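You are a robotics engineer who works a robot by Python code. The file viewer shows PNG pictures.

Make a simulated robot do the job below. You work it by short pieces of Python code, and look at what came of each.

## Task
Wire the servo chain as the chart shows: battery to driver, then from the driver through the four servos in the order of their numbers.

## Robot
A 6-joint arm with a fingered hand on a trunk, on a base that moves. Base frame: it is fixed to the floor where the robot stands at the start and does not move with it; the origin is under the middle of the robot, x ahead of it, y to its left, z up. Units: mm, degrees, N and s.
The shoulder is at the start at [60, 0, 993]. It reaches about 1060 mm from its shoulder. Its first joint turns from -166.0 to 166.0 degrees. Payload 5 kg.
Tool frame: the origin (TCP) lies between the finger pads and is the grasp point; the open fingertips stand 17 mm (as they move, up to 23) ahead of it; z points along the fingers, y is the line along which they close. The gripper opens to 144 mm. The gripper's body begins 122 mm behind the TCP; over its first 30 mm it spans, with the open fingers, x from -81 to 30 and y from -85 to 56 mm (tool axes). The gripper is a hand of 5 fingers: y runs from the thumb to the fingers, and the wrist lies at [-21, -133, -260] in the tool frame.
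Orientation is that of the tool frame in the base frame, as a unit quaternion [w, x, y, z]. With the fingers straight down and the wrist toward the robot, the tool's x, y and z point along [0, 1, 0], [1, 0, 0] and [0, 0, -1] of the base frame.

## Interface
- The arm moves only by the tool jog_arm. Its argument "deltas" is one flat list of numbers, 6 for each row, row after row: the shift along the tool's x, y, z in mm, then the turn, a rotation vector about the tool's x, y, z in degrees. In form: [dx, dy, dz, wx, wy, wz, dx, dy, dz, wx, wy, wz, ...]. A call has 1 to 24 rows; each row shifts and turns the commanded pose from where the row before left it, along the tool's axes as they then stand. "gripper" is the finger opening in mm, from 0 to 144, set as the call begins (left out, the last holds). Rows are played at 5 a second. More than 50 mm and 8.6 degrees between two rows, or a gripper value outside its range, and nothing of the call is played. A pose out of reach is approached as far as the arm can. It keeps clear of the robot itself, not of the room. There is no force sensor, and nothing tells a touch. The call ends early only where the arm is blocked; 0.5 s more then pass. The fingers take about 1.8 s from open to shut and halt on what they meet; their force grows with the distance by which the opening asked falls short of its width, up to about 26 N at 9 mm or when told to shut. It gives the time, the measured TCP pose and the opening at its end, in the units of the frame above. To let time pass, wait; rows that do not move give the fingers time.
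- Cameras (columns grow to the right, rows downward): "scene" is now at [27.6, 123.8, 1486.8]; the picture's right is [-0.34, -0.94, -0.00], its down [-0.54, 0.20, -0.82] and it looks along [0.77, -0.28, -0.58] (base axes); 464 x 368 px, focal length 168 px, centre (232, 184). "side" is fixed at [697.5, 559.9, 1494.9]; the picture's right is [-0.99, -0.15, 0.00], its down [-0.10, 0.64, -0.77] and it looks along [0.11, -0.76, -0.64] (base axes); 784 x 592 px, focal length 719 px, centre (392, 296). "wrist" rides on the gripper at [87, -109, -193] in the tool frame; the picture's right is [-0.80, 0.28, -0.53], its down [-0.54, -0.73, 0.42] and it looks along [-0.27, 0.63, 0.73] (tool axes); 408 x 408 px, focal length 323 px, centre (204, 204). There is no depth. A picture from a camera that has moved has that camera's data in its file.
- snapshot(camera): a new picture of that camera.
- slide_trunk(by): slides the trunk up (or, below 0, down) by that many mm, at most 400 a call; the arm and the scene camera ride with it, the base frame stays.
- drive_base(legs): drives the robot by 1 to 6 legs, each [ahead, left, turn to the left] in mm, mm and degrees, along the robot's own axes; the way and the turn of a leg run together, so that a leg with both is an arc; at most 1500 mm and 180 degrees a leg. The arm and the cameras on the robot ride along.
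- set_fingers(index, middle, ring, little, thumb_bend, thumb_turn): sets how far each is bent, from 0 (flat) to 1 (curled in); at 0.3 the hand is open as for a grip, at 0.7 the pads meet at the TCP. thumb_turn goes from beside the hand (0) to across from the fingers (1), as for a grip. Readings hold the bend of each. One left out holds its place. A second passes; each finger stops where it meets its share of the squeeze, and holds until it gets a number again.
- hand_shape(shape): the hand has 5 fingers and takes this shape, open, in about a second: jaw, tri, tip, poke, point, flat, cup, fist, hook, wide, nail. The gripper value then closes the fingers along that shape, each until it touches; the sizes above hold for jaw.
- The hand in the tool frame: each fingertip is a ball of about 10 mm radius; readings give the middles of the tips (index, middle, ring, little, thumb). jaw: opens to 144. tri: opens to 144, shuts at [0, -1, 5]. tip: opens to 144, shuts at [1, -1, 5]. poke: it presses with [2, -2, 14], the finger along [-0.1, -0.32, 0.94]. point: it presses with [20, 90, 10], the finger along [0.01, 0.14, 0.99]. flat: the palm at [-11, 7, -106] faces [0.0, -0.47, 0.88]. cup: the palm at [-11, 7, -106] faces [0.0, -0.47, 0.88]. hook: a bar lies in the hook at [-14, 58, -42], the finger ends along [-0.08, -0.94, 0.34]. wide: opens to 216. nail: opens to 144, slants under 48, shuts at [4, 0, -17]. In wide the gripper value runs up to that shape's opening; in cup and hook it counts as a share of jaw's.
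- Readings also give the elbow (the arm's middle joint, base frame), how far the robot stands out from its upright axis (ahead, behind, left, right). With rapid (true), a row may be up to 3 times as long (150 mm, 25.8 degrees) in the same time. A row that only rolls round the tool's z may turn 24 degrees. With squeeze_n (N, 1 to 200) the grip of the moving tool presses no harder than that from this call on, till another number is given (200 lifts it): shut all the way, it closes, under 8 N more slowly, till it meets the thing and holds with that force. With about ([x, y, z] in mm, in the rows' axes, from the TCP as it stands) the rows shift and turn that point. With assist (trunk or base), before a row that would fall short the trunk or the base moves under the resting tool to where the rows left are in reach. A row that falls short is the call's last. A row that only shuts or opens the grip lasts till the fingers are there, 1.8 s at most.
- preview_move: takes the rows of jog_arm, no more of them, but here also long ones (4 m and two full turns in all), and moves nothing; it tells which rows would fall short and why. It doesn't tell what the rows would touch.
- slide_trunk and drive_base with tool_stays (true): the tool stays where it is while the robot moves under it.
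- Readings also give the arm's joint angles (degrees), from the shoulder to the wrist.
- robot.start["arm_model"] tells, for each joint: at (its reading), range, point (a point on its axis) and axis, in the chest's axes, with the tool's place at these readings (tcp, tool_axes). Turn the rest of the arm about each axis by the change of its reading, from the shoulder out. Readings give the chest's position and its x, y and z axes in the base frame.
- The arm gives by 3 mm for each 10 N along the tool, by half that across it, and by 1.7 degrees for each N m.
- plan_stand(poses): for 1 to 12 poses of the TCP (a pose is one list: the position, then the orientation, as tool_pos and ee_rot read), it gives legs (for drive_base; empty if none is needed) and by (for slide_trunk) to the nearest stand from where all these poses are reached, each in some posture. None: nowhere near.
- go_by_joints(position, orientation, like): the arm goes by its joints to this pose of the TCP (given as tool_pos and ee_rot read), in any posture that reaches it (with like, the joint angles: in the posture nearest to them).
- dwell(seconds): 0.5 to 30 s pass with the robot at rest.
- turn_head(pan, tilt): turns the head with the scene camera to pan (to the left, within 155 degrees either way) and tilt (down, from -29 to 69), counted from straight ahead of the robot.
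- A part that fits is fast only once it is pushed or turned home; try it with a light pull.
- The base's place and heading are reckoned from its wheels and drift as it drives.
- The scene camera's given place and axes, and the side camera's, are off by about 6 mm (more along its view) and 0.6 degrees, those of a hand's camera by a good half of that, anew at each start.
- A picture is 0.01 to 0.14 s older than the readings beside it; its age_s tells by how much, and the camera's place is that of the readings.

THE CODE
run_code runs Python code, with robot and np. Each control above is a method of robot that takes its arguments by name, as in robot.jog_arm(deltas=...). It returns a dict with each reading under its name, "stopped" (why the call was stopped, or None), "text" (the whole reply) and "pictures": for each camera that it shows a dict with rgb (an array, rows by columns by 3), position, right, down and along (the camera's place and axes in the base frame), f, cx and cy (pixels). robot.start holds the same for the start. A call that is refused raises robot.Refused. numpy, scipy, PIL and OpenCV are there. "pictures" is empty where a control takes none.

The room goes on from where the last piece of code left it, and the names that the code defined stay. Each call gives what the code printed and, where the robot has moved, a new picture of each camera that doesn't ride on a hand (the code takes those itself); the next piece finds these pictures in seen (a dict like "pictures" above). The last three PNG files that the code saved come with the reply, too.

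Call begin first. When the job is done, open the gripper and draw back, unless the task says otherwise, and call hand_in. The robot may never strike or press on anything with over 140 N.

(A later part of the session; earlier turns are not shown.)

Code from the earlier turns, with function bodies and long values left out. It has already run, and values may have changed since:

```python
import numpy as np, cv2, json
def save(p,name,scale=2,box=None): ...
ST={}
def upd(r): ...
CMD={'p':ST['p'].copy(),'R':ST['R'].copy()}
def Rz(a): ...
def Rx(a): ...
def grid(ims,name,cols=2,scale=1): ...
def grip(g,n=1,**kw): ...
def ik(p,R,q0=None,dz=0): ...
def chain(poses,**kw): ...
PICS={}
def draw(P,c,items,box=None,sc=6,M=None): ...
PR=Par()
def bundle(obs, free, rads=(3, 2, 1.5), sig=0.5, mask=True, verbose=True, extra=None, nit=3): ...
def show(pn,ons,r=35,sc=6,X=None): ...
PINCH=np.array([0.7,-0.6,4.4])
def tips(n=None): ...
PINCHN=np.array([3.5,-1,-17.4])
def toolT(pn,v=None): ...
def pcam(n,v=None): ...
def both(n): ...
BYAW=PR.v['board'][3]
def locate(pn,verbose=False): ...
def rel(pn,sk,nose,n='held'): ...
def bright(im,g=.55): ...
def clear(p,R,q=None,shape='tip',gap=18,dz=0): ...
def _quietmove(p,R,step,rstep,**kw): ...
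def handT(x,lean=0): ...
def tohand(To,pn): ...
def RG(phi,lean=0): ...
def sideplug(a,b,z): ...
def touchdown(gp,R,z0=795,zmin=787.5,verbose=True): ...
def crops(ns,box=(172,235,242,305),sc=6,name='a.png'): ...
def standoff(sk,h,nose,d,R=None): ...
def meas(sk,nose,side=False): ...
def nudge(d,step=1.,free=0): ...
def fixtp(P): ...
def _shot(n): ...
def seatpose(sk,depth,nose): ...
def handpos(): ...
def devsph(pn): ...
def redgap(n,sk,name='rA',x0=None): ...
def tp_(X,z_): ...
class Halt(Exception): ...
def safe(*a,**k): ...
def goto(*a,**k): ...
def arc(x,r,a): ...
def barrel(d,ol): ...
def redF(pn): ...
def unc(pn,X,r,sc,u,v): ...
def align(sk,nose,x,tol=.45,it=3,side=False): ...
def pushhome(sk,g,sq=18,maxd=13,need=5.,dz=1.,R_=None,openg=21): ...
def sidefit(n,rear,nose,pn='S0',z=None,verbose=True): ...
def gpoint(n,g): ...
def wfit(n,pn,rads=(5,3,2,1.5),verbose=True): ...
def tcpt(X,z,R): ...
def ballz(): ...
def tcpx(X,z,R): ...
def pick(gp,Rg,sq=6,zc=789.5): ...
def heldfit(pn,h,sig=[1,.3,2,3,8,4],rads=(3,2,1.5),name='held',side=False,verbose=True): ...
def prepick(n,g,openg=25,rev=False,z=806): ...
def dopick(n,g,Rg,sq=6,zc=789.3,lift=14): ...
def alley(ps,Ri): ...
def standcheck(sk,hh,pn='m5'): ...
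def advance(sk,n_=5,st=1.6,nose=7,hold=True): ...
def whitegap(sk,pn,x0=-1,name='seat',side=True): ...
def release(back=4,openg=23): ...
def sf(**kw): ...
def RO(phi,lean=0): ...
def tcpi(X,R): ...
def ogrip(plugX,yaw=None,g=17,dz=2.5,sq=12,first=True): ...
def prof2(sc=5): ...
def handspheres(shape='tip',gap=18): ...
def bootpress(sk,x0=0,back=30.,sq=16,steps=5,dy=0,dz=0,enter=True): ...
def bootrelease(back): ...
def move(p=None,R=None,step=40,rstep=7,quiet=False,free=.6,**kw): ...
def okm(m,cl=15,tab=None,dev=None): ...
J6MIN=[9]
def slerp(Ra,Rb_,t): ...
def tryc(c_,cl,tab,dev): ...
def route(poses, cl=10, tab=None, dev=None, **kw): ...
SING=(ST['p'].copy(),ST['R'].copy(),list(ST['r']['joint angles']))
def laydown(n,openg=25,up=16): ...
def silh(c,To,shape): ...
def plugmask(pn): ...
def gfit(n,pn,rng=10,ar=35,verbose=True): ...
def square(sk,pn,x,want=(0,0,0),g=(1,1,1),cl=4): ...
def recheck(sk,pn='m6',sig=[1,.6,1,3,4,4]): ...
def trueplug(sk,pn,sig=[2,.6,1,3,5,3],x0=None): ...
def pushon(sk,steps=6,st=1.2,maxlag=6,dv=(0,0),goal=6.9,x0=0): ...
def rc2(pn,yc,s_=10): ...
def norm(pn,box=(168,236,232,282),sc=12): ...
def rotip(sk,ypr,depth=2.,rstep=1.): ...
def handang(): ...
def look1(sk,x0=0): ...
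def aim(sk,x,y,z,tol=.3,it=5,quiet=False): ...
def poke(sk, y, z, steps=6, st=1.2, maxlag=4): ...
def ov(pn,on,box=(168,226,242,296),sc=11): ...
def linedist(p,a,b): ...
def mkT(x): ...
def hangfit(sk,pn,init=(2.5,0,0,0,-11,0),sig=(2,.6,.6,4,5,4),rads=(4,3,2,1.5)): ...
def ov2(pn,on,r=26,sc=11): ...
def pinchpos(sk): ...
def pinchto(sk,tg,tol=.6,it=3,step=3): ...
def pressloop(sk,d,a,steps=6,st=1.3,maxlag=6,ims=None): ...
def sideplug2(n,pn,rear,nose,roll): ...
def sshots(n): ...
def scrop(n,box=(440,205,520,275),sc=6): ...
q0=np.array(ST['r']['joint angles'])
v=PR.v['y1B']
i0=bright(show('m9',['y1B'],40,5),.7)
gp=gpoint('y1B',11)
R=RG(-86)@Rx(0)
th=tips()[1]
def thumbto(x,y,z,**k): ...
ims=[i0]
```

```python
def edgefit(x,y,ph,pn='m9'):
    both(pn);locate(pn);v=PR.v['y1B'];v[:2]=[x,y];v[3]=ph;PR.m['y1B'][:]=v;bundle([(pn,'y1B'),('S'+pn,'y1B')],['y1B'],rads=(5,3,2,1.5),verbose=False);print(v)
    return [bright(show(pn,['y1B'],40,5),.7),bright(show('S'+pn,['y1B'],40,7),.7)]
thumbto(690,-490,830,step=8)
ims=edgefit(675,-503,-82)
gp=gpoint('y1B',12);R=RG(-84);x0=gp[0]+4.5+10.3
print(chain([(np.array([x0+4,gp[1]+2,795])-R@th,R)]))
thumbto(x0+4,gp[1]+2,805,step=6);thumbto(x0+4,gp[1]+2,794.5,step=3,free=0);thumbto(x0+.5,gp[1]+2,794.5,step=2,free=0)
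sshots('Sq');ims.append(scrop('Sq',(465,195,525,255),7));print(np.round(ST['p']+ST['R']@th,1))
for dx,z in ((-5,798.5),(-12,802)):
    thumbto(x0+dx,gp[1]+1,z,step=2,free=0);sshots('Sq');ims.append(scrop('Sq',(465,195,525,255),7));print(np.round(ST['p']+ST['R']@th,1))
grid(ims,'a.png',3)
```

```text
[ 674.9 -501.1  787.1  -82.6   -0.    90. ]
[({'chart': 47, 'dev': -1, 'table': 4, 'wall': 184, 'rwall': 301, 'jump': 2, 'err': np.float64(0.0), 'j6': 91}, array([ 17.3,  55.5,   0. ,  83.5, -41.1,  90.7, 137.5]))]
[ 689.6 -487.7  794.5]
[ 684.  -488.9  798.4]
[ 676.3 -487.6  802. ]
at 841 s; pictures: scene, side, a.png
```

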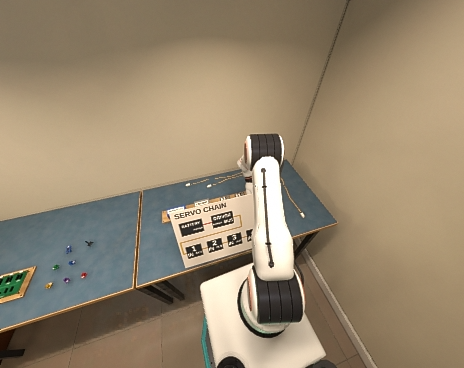

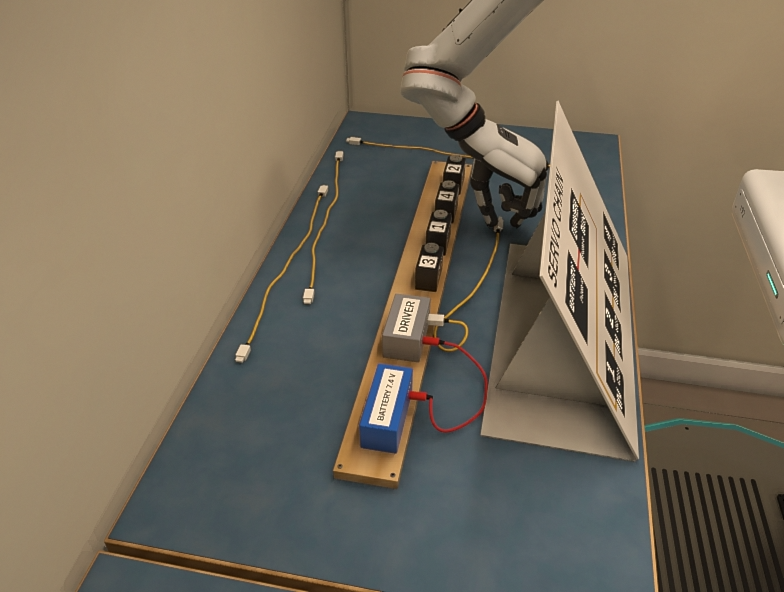

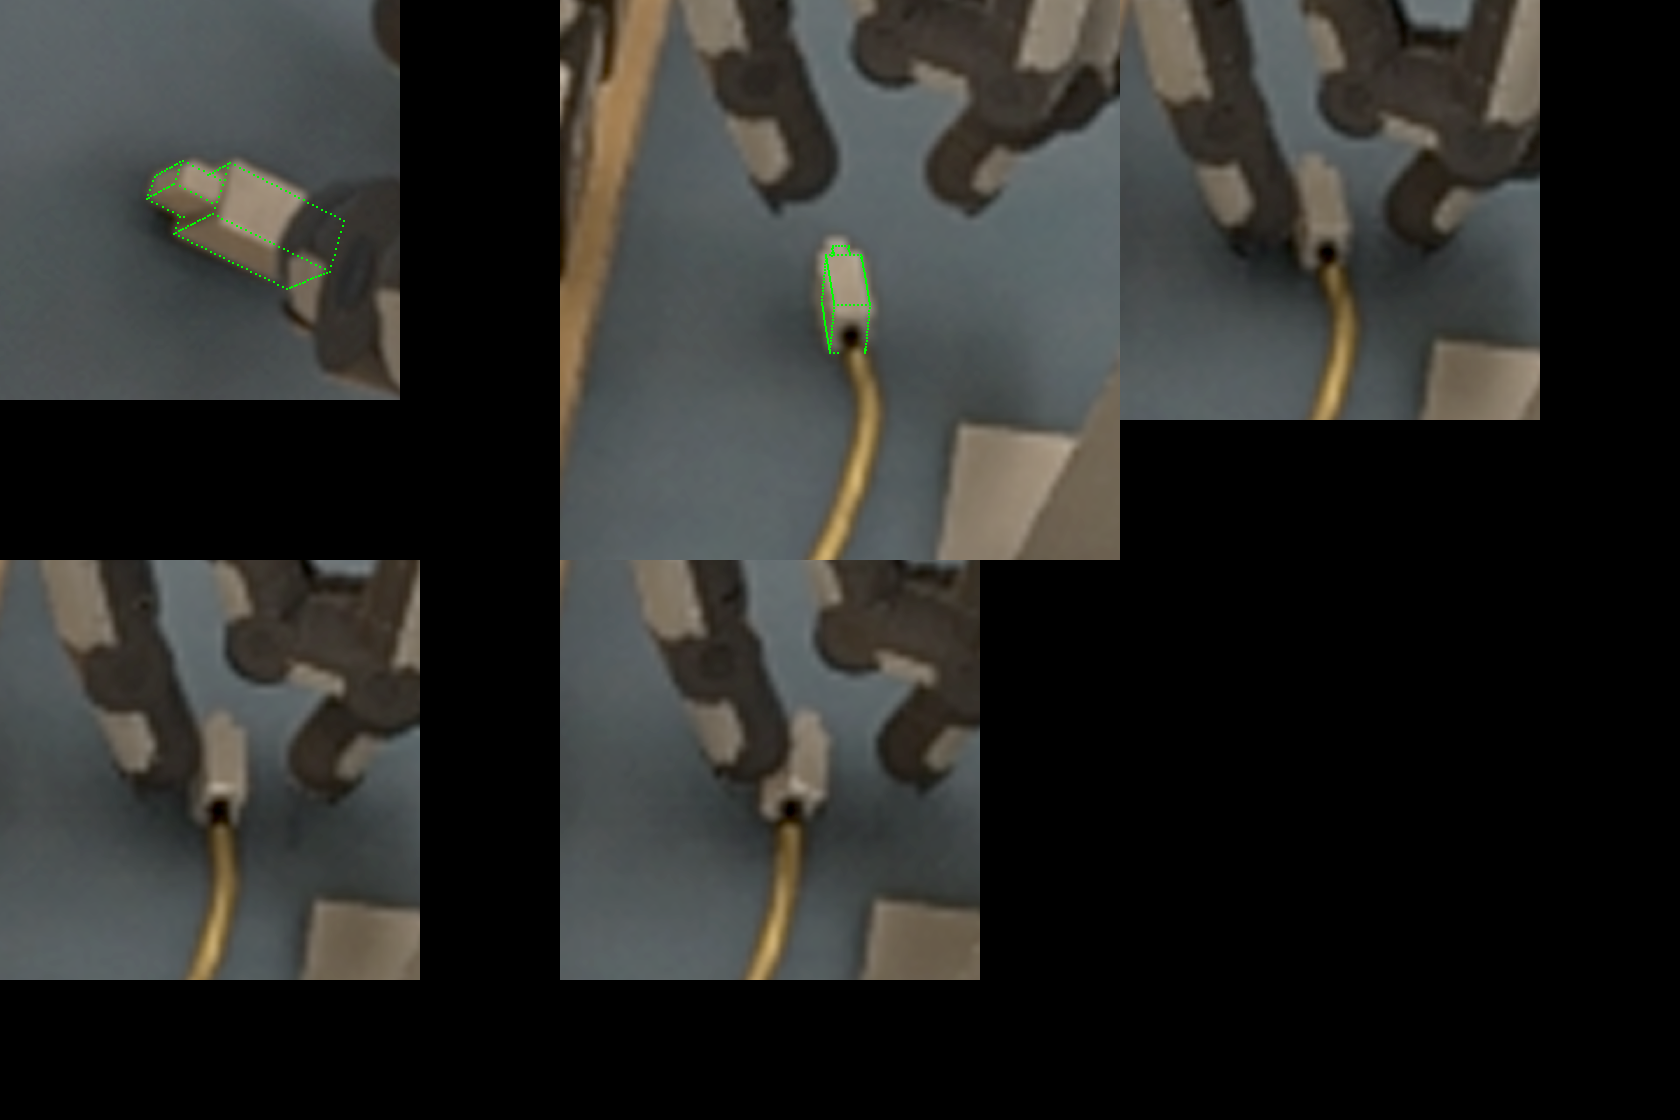

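```python
ims=[]
for dx,z in ((-17,802),(-22,801)):
    thumbto(x0+dx,gp[1]+1,z,step=2,free=0);sshots('Sq');ims.append(scrop('Sq',(465,195,525,255),7));print(np.round(ST['p']+ST['R']@th,1))
thumbto(x0-18,gp[1]+1,835,step=5);sshots('Sq');ims.append(scrop('Sq',(465,195,525,255),7))
grid(ims,'a.png',3)
```

```text
[ 670.5 -488.4  802.6]
[ 667.2 -489.   799.7]
at 845 s; pictures: scene, side, a.png
```

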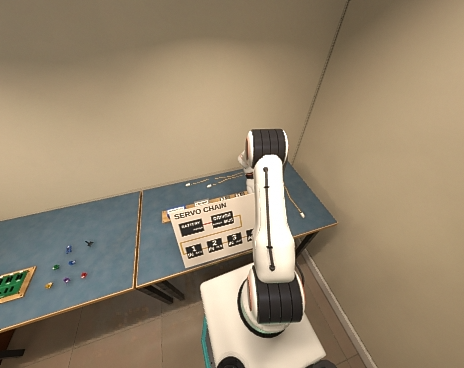

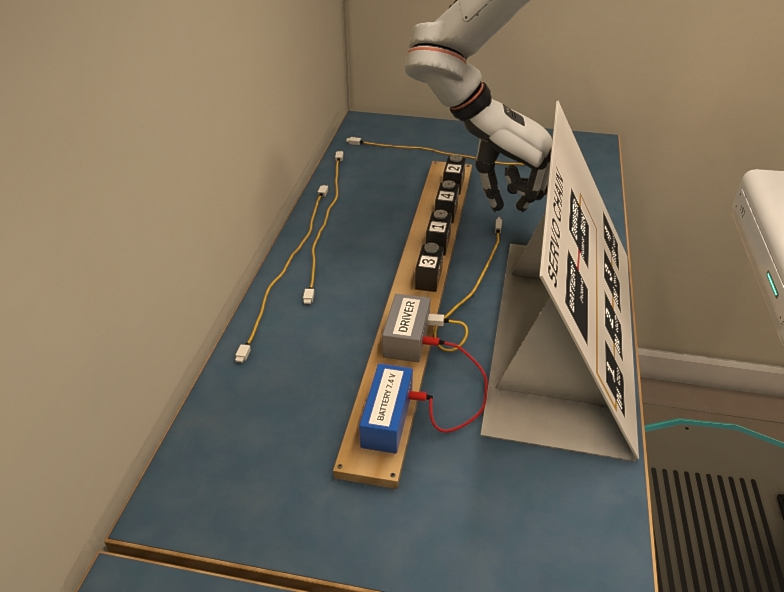

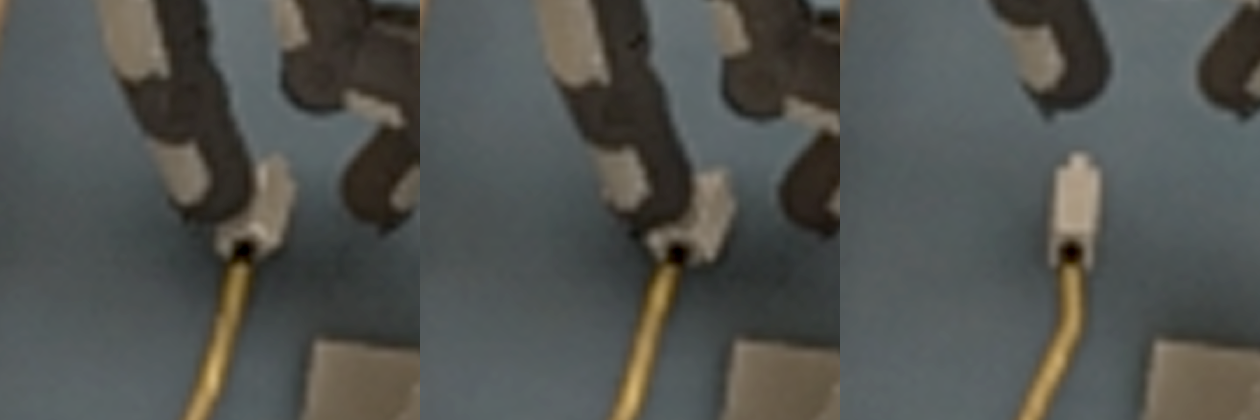

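```python
thumbto(684,-490,832,step=8)
ims=edgefit(663,-503,-93)
gp=gpoint('y1B',11);q0=np.array(ST['r']['joint angles'])
for ph,ln in ((-3,8),(-3,12),(-3,16),(-10,12)):
    R=RG(ph,ln);o=[]
    for dx in (18,0,-14):
        p=tcpx(gp+[dx,0,0],798,R);q,e=ik(p,R,q0);c=clear(p,R,q,'tip',0);o.append((dx,c['chart'],c['dev']))
    print(ph,ln,o)
grid(ims,'a.png',2)
```

```text
[ 663.8 -502.2  787.1  -95.5   -0.    90. ]
-3 8 [(18, 27, 32), (0, 15, 48), (-14, 4, 62)]
-3 12 [(18, 40, 27), (0, 26, 43), (-14, 17, 56)]
-3 16 [(18, 53, 22), (0, 39, 38), (-14, 28, 51)]
-10 12 [(18, 53, 21), (0, 38, 37), (-14, 28, 49)]
at 846 s; pictures: scene, side, a.png
```

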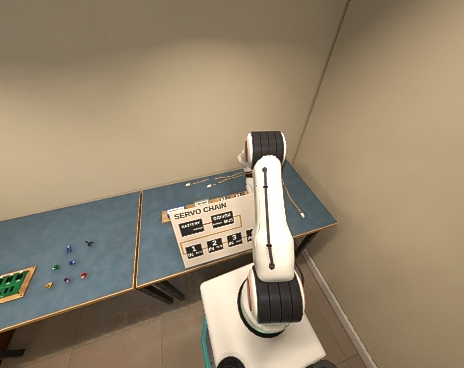

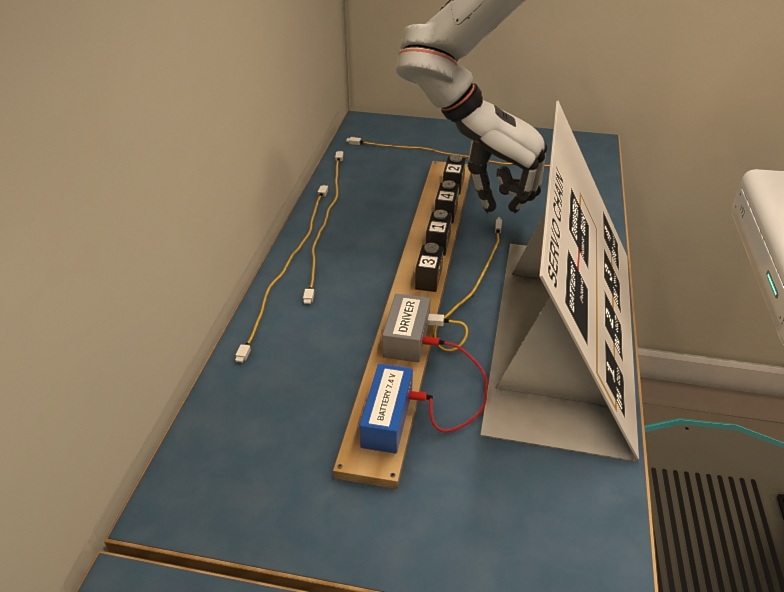

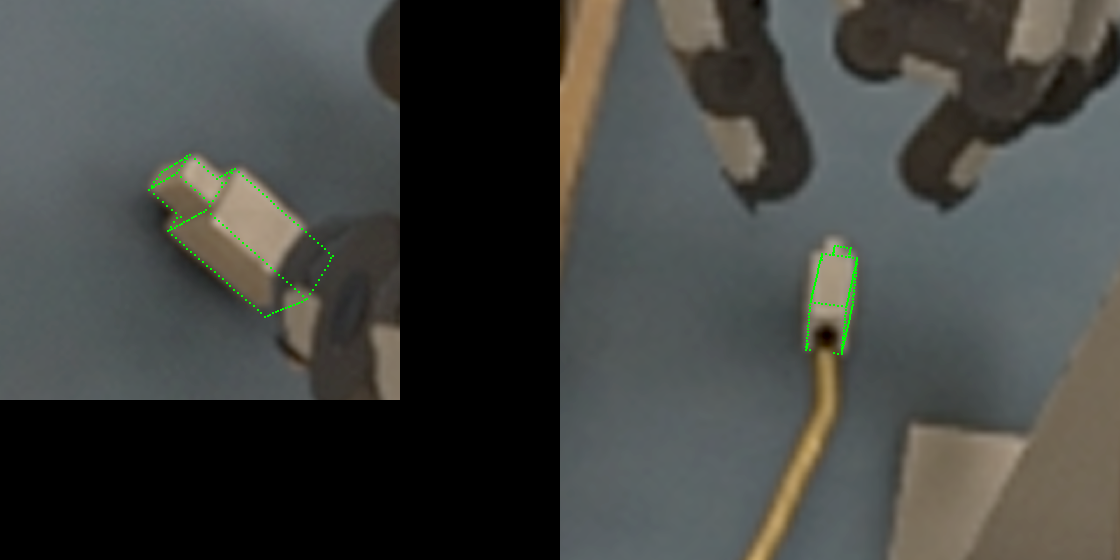

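```python
grip(0,n=3,squeeze_n=3)
R=RG(-6,12);x0=gp[0]+4.5+10.;y0=gp[1]+1.0
safe([(tcpx([690,-490],850,RG(-45,6)),RG(-45,6)),(tcpx([x0+5,y0],840,R),R),(tcpx([x0+5,y0],810,R),R)],cl=8,step=12,rstep=5)
n='m9';both(n);locate(n);Rt,t=toolT(n);e=t+Rt@PINCH-np.array([x0+5,y0,810]);print('pinch err',e,tips().tolist())
def pto(dx,z,**k): move(tcpx([x0+dx,y0-e[1]*.8],z,R),R,quiet=True,**k);sshots('Sq');print(round(ballz(),1),np.round(ST['p']-CMD['p'],1));return scrop('Sq',(465,195,525,255),7)
pto(4,796,step=3,free=0);ims=[]
for dx,z in ((0,796),(-6,799),(-12,802.5),(-18,803),(-23,801.5),(-26,799.5)): ims.append(pto(dx,z,step=2,free=0))
grid(ims,'a.png',3)
```

```text
at [ 684.2 -488.9  813.4] err [-0.3  2.  -1. ] [ 0.4 -0.1  0.1] gap 0.0 J [9.9, 43.8, 0.0, 104.8, -66.6, 61.5, 104.0]
pinch err [-0.2  2.7 -0.3] [[1.9, 7.8, 5.7], [0.5, -10.2, 5.5]]
796.5 [ 0.2 -0.7  0.6]
796.6 [-0.3 -0.1  0.7]
797.4 [ 1.4 -0.6 -1.5]
803.0 [ 1.  -1.1  0.6]
802.0 [ 0.9 -0.9 -0.9]
800.6 [ 2.  -1.6 -0.8]
799.7 [ 1.9 -0.8  0.3]
at 862 s; pictures: scene, side, a.png
```

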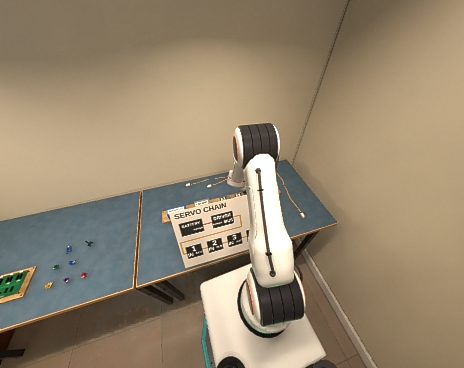

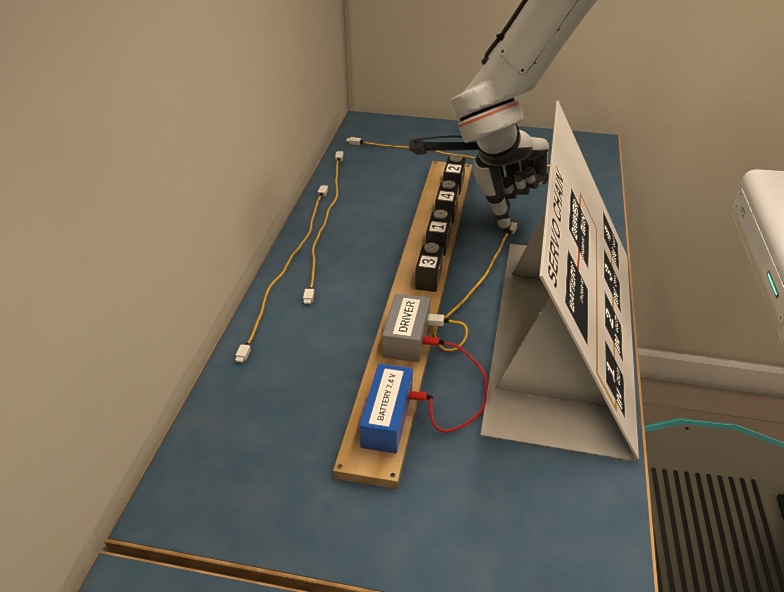

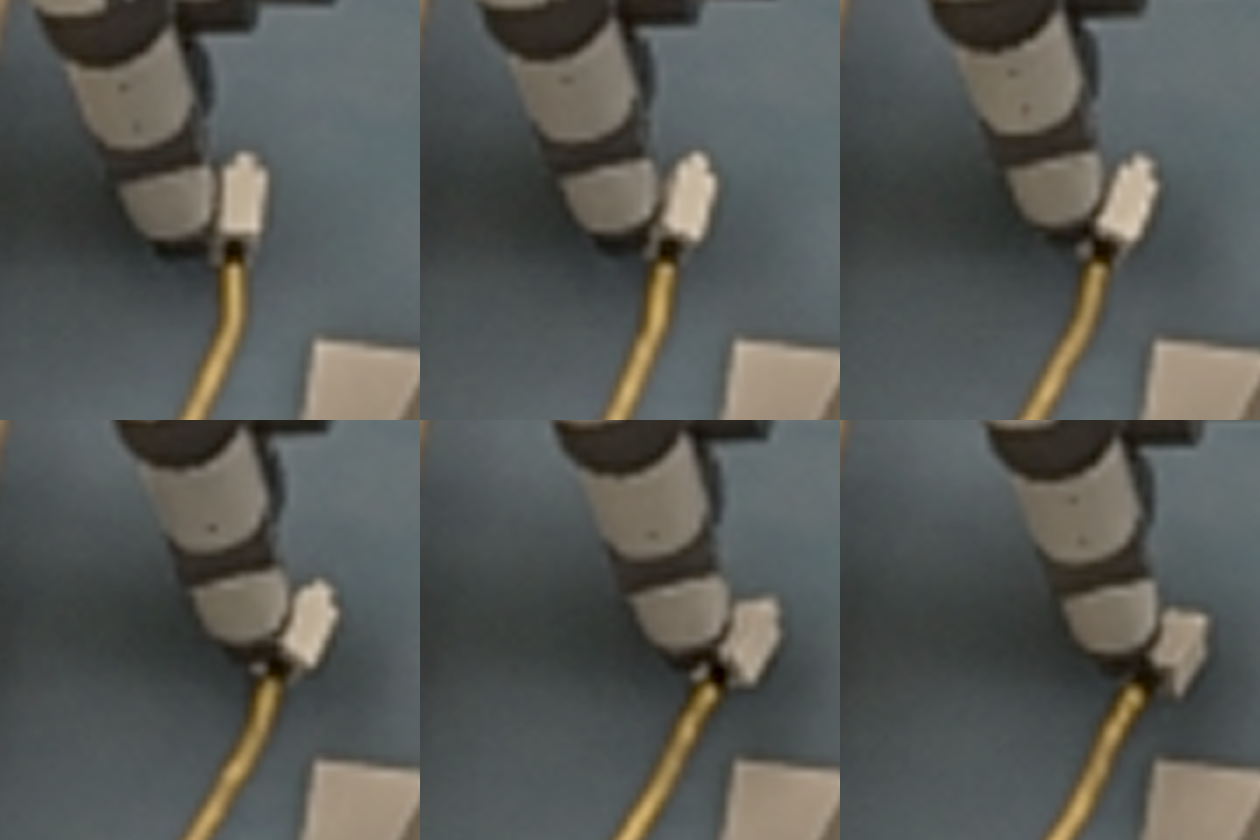

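```python
ims=[pto(-31,799.3,step=1.5,free=0)]
ims.append(pto(-31,798.3,step=1,free=0));upd(robot.dwell(seconds=4))
ims.append(pto(-30,802,step=.7,free=0));ims.append(pto(-29,808,step=1.5,free=0));ims.append(pto(-18,835,step=6))
grid(ims,'a.png',3)
```

```text
800.7 [ 1.6 -0.4  1.5]
800.6 [ 1.5 -0.5  2.4]
801.4 [-1.9 -0.4 -0.6]
807.9 [-0. -2. -0.]
834.6 [ 0.2 -0.2 -0.1]
at 871 s; pictures: scene, side, a.png
```

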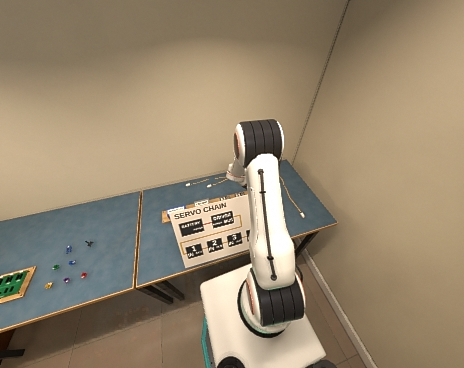

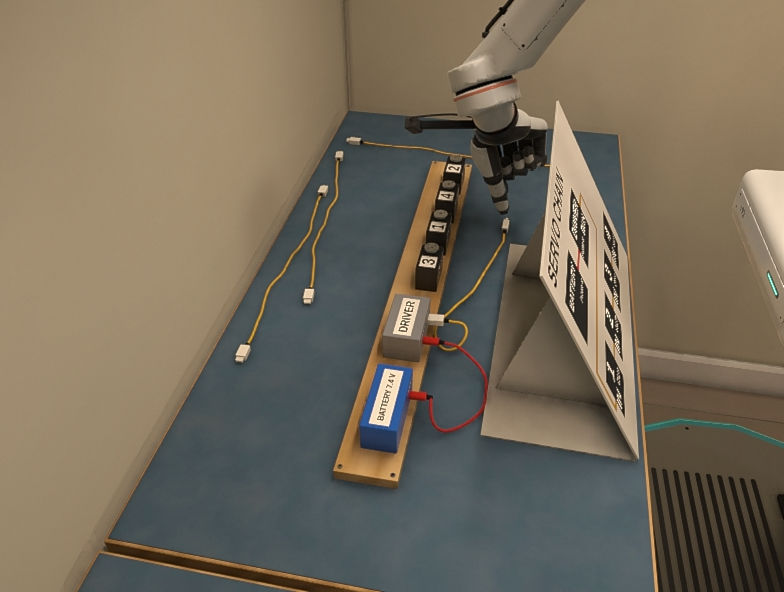

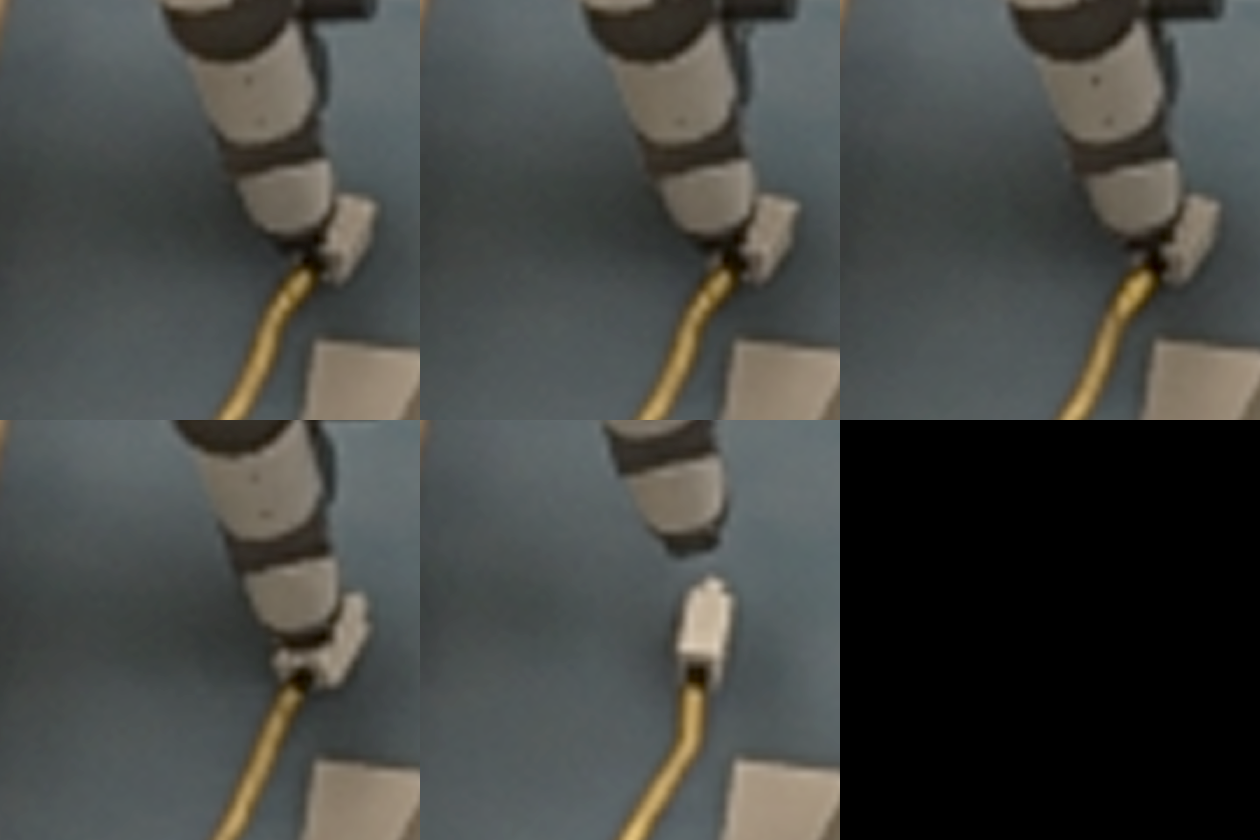

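```python
print(PR.v['y3A'] if 'y3A' in PR.v else [k for k in PR.v if k.startswith('y')])
R=RG(-3,12);safe([(tcpx([720,-470],900,R),R),(tcpx([830,-380],920,RG(20,5)),RG(20,5))],cl=10,step=25)
upd(robot.hand_shape(shape='nail'));grip(25,n=2)
safe([(SING[0],SING[1]@Rz(25))],cl=10,step=25)
move(SING[0],SING[1]@Rz(8),rstep=5);move(SING[0],SING[1],rstep=4);move(SING[0],SING[1]@Rz(-14),rstep=4)
R=RG(99);print(chain([(tcpx([950,-275],860,R),R),(tcpx([952,-272],812,R),R),(tcpx([952,-272],790,R),R)]))
```

```text
[ 949.5 -257.4  784.4   98.7   -0.    -0. ]
at [ 830.2 -380.8  924. ] err [ 0.3 -0.1 -0.4] [-0.3  0.1  0.2] gap 0.0 J [-1.8, 36.2, 0.0, 96.8, -66.2, 59.2, 88.2]
at [ 872.  -310.5  867.5] err [-1.  -0.8  1.5] [-0.  -0.   0.2] gap 25.9 J [-1.4, 38.0, 0.0, 104.3, -80.0, 22.9, 94.5]
at [ 872.4 -309.9  866.6] err [-0.6 -0.2  0.6] [-0.  -0.3  0.1] gap 25.9 J [2.7, 37.2, 0.0, 106.2, -91.7, 8.2, 96.6]
at [ 872.4 -310.1  866.8] err [-0.6 -0.4  0.8] [ 0.1 -0.3 -0.3] gap 25.9 J [4.7, 37.3, 0.0, 105.9, -92.0, 1.4, 92.7]
at [ 873.8 -309.   865.4] err [ 0.8  0.7 -0.6] [ 0.   0.2 -0.1] gap 25.9 J [8.1, 38.6, 0.0, 103.4, -102.8, -11.1, 95.7]
[({'chart': 102, 'dev': 43, 'table': 70, 'wall': 27, 'rwall': 502, 'jump': 8, 'err': np.float64(0.0), 'j6': 11}, array([   4.7,   49.7,    0. ,   86.8, -127.3,  -12.7,  123.1])), ({'chart': 95, 'dev': 73, 'table': 22, 'wall': 26, 'rwall': 526, 'jump': 9, 'err': np.float64(0.0), 'j6': 10}, array([   4.4,   55.4,    0. ,   84.5, -112.2,  -10.4,  106.8])), ({'chart': 83, 'dev': 71, 'table': 0, 'wall': 26, 'rwall': 527, 'jump': 9, 'err': np.float64(0.0), 'j6': 10}, array([   4.4,   58.1,    0. ,   83.3, -103.5,   -9.8,   97.7]))]
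at 883 s; pictures: scene, side
```

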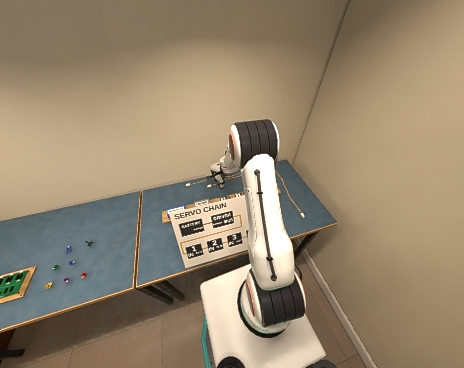

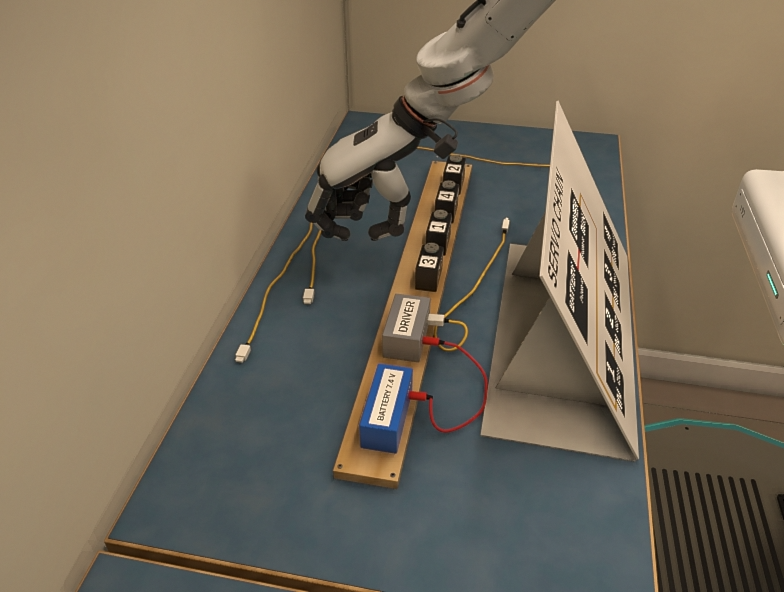

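```python
J6MIN[0]=7
R=RG(100);safe([(tcpx([950,-277],860,R),R),(tcpx(gpoint('y3A',24),810,R),R)],cl=8,step=12,rstep=3)
both('w1');gfit('y3A','w1',rng=6,ar=10)
grid([bright(show('w1',['y3A'],45,6),.7),bright(show('Sw1',['y3A'],100,4),.7)],'a.png',2)
```

```text
at [ 955.5 -283.7  793.4] err [0.8 0.7 0.8] [ 0.2 -0.1  0.1] gap 25.9 J [5.4, 56.1, 0.0, 83.3, -112.8, -12.3, 106.8]
  search [ 949.1 -254.3  784.4   94.7   -0.    -0. ] 955.0
  y3A @ w1 [ 949.  -254.4  784.4   95.2   -0.    -0. ]
at 887 s; pictures: scene, side, a.png
```

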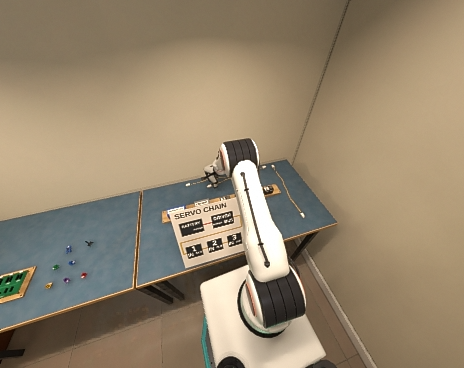

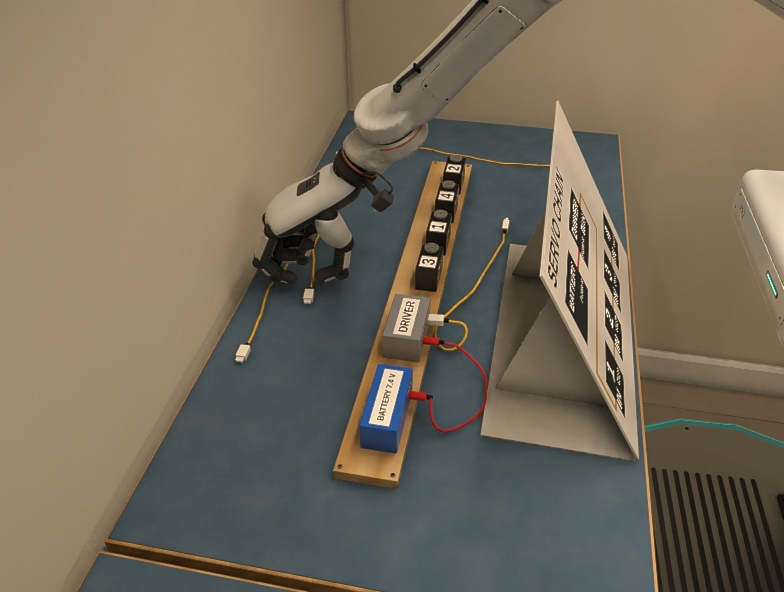

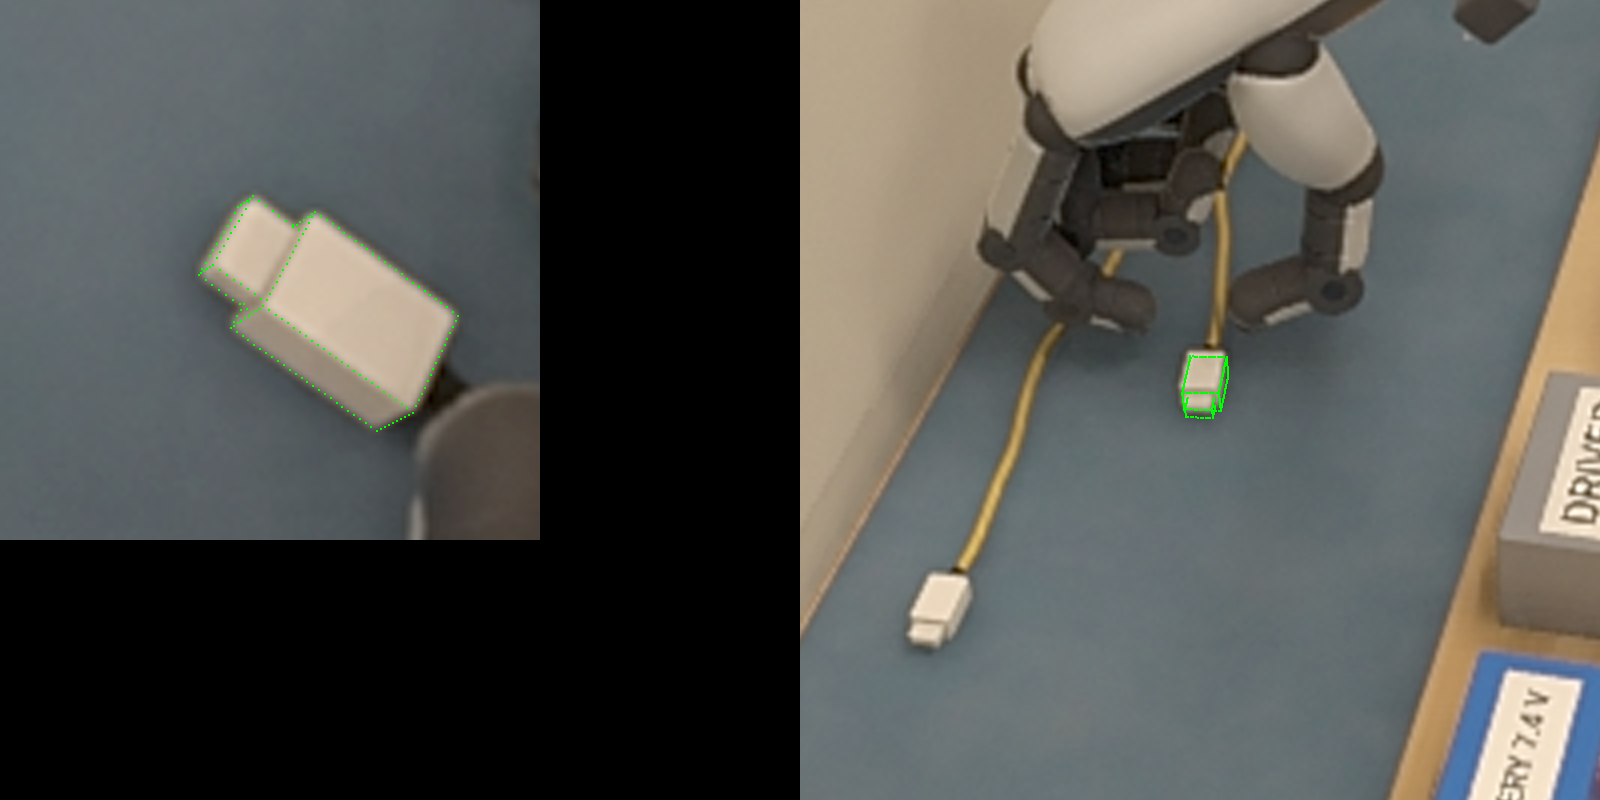

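```python
Rg=RG(96.5)
h0,ims=dopick('y3A',15,Rg,zc=788.3)
print(ST['r']['joint angles'])
grid(ims,'a.png',2)
```

```text
ball z 791.0 790.5 gap 11.9 [[4.2, 14.9, -17.2], [2.4, -16.1, -19.4]]
  y3A @ g0 [ 950.6 -253.3  784.4   95.6    0.    -0. ]
in hand [19.4 -1.2 11.7 -1.1  0.2  0.2]
  held@ g1 [19.1, -1.1, 10.8, -1.5, 1.0, -0.2] +- [0.2, 0.3, 0.4, 0.8, 1.0, 1.1] gap 11.0
[3.6, 56.0, 0.0, 85.1, -107.7, -8.0, 103.4]
at 893 s; pictures: scene, side, a.png
```

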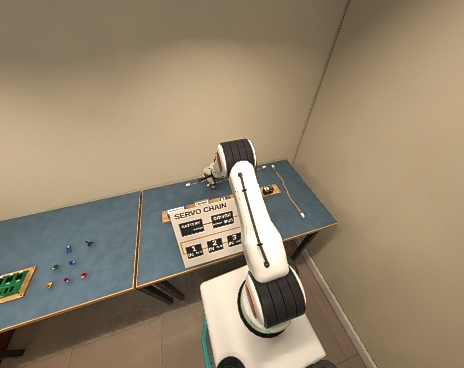

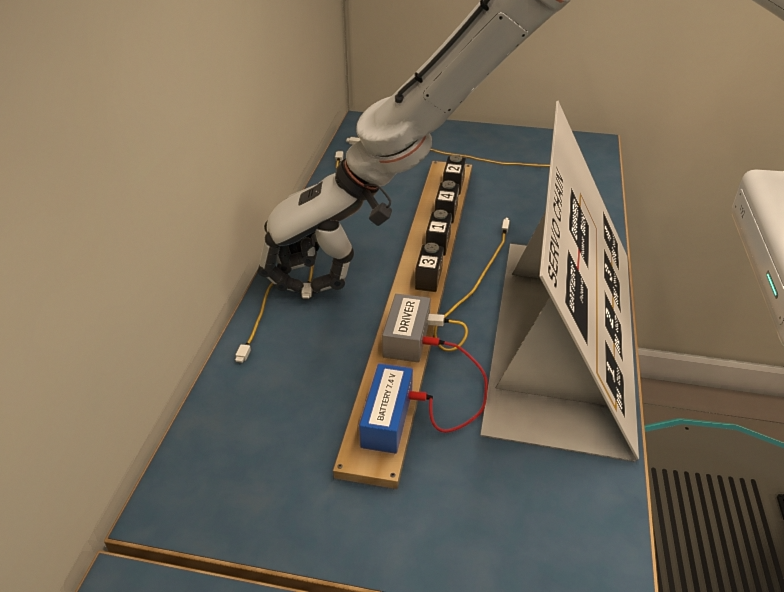

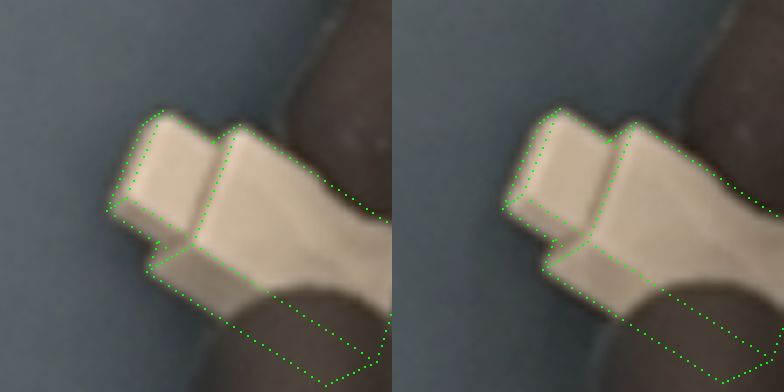

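```python
hh=PR.v['held'].copy()
safe([(np.array([930,-280,830.]),RG(102)),(SING[0],SING[1]@Rz(-14))],cl=8,step=12,rstep=3)
move(SING[0],SING[1]@Rz(-6),rstep=4,quiet=True);move(SING[0],SING[1],rstep=3,quiet=True);move(SING[0],SING[1]@Rz(22),rstep=4)
Ri=RG(BYAW-hh[3]);ps=standoff('s1out',hh,7,14,Ri);A=alley(ps,Ri)
path=[(np.array([790,-340,868.]),RG(25,5)),(A[0][0]+[0,35,-15],A[0][1])]
for m,q in chain(path+A[1:]): print(m)
safe(path,cl=6,step=12,rstep=4)
both('m1');i0=heldfit('m1',hh)
grid([i0,bright(draw(PICS['Sm1'],pcam('Sm1'),[],(290,120,540,360),4),.7)],'a.png',2);save(PICS['m1'],'b.png')
```

```text
at [ 874.  -309.2  865.3] err [ 1.   0.5 -0.7] [-0.1 -0.3  0.2] gap 11.0 J [8.2, 38.3, 0.0, 104.1, -97.9, -11.0, 90.4]
at [ 873.  -309.6  866.3] err [0.  0.1 0.3] [-0.1  0.1  0.1] gap 11.0 J [-0.9, 38.0, 0.0, 104.6, -81.2, 20.5, 93.9]
{'chart': 84, 'dev': 30, 'table': 93, 'wall': 119, 'rwall': 484, 'jump': 5, 'err': np.float64(0.0), 'j6': 25}
{'chart': 52, 'dev': 31, 'table': 96, 'wall': 170, 'rwall': 432, 'jump': 4, 'err': np.float64(0.0), 'j6': 55}
{'chart': 37, 'dev': 29, 'table': 68, 'wall': 181, 'rwall': 397, 'jump': 5, 'err': np.float64(0.0), 'j6': 59}
{'chart': 16, 'dev': 24, 'table': 34, 'wall': 211, 'rwall': 397, 'jump': 8, 'err': np.float64(0.0), 'j6': 51}
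at [ 717.9 -389.9  876.3] err [ 1.1 -0.  -0.3] [ 0.   0.1 -0.1] gap 10.9 J [-1.5, 37.9, 0.0, 103.2, -62.5, 71.8, 97.8]
  held@ m1 [19.2, -1.2, 10.4, -0.3, 2.8, 3.2] +- [0.2, 0.3, 0.5, 1.1, 1.2, 1.9] gap 10.9
at 904 s; pictures: scene, side, a.png, b.png
```

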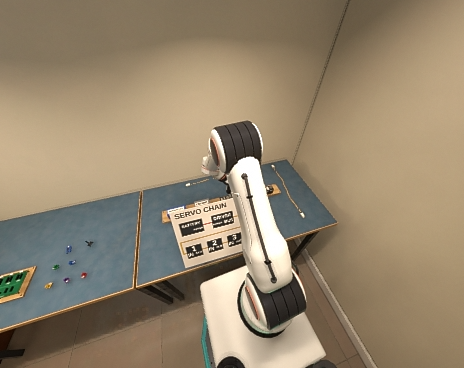

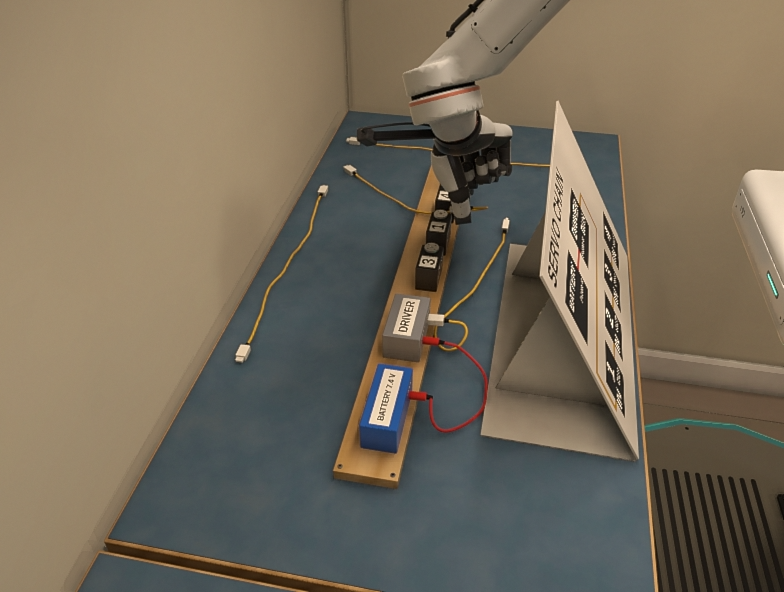

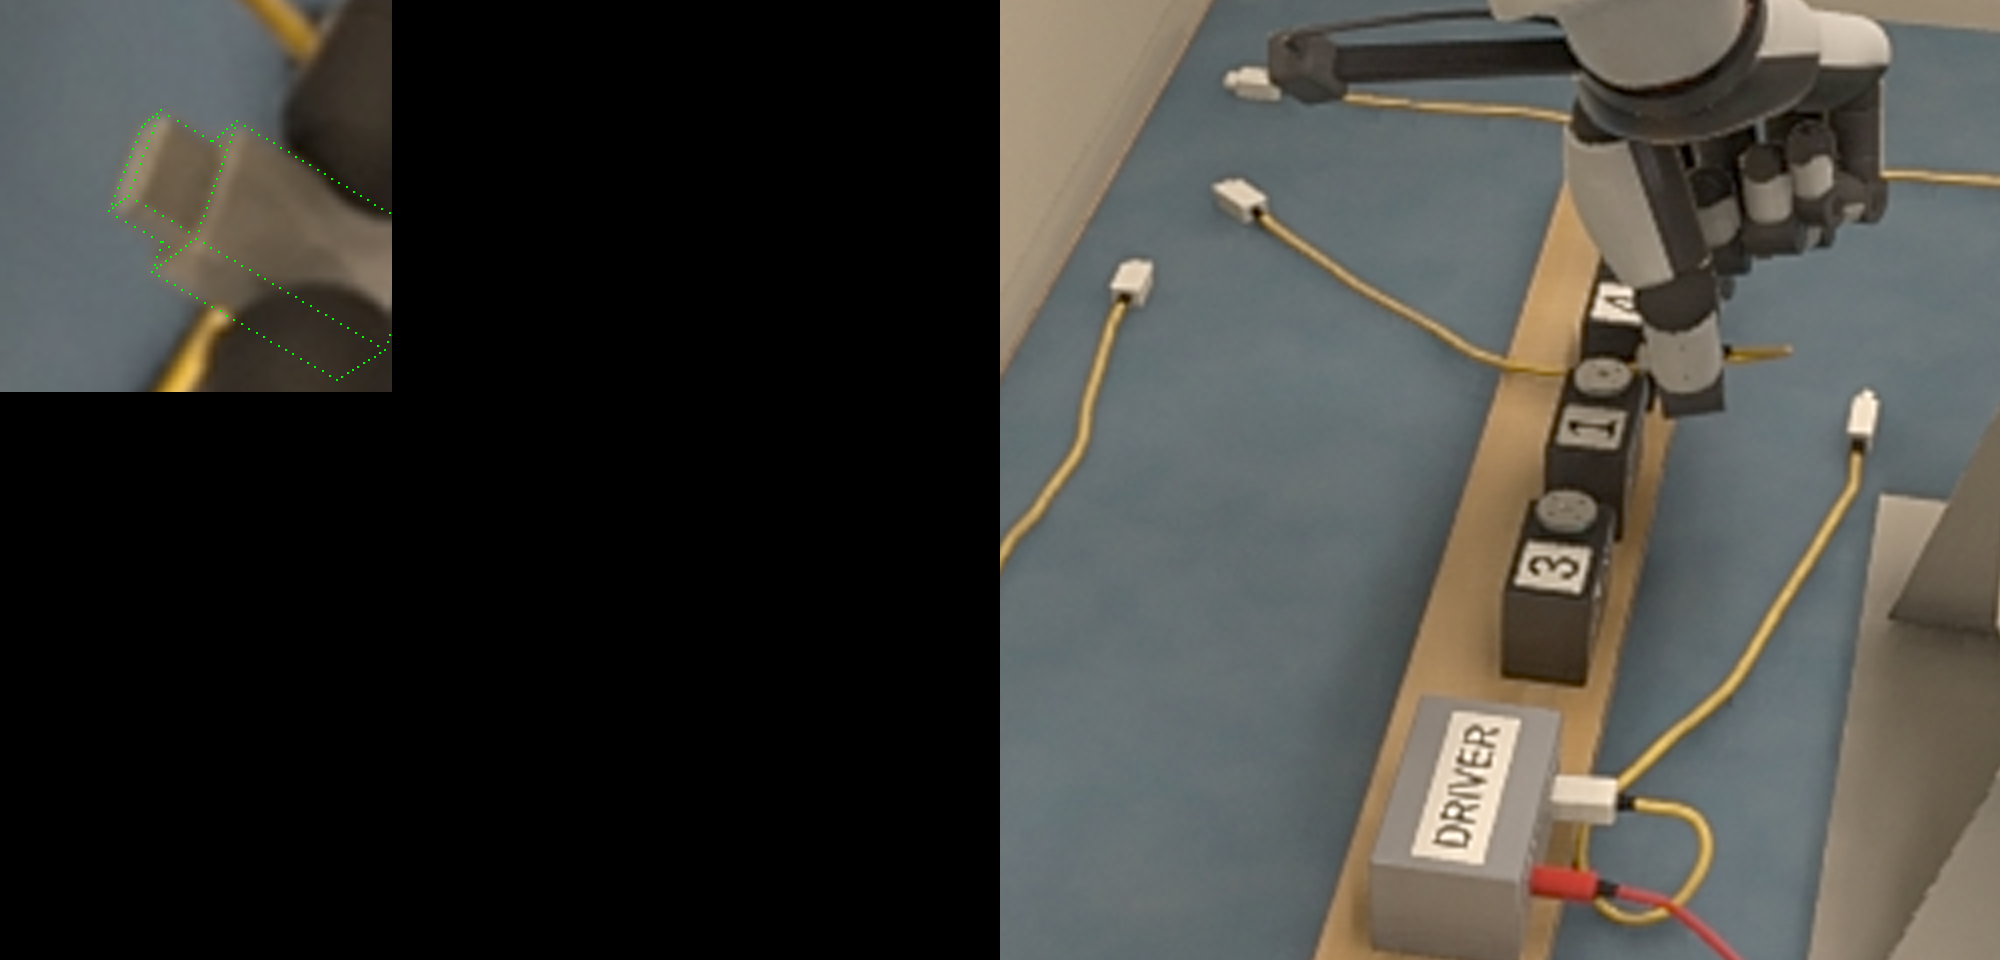

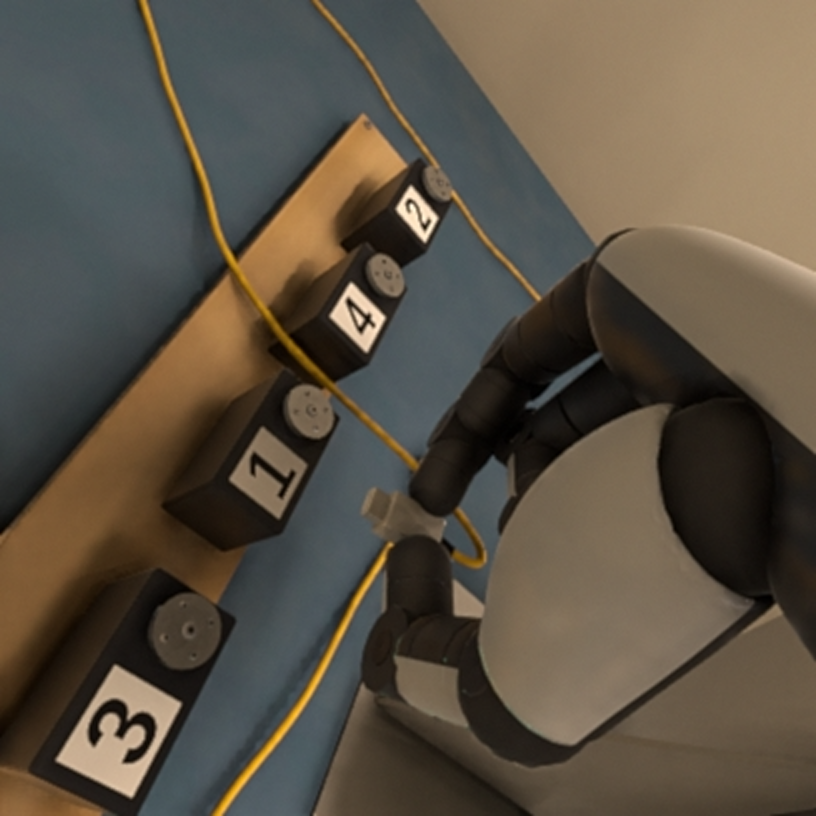

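```python
safe(A[1:],cl=6,step=12,rstep=4)
both('m5');locate('m5');devsph('m5');i0=heldfit('m5',hh,sig=[1,.6,1,3,4,1.5]);rel('m5','s1out',7);print(tips().tolist(),handang())
grid([ov('m5',['held@m5']),norm('g1'),norm('m5')],'a.png',2);save(PICS['m5'],'b.png')
```

```text
at [ 704.9 -424.7  806.9] err [0.1 0.2 0.3] [0.2 0.1 0.2] gap 10.9 J [2.4, 40.0, 0.0, 114.5, -74.0, 50.6, 127.7]
  held@ m5 [19.4, -0.9, 10.6, -0.5, 1.4, -0.5] +- [0.3, 0.4, 0.6, 0.9, 1.2, 1.2] gap 10.9
m5 tip rel socket (in,left,up) [-14.33, 1.79, -1.04] yaw,pitch,roll [1.1, 1.5, -0.3]
[[4.7, 14.5, -17.0], [3.0, -16.1, -17.6]] [1.7 0.  0.3]
at 907 s; pictures: scene, side, a.png, b.png
```

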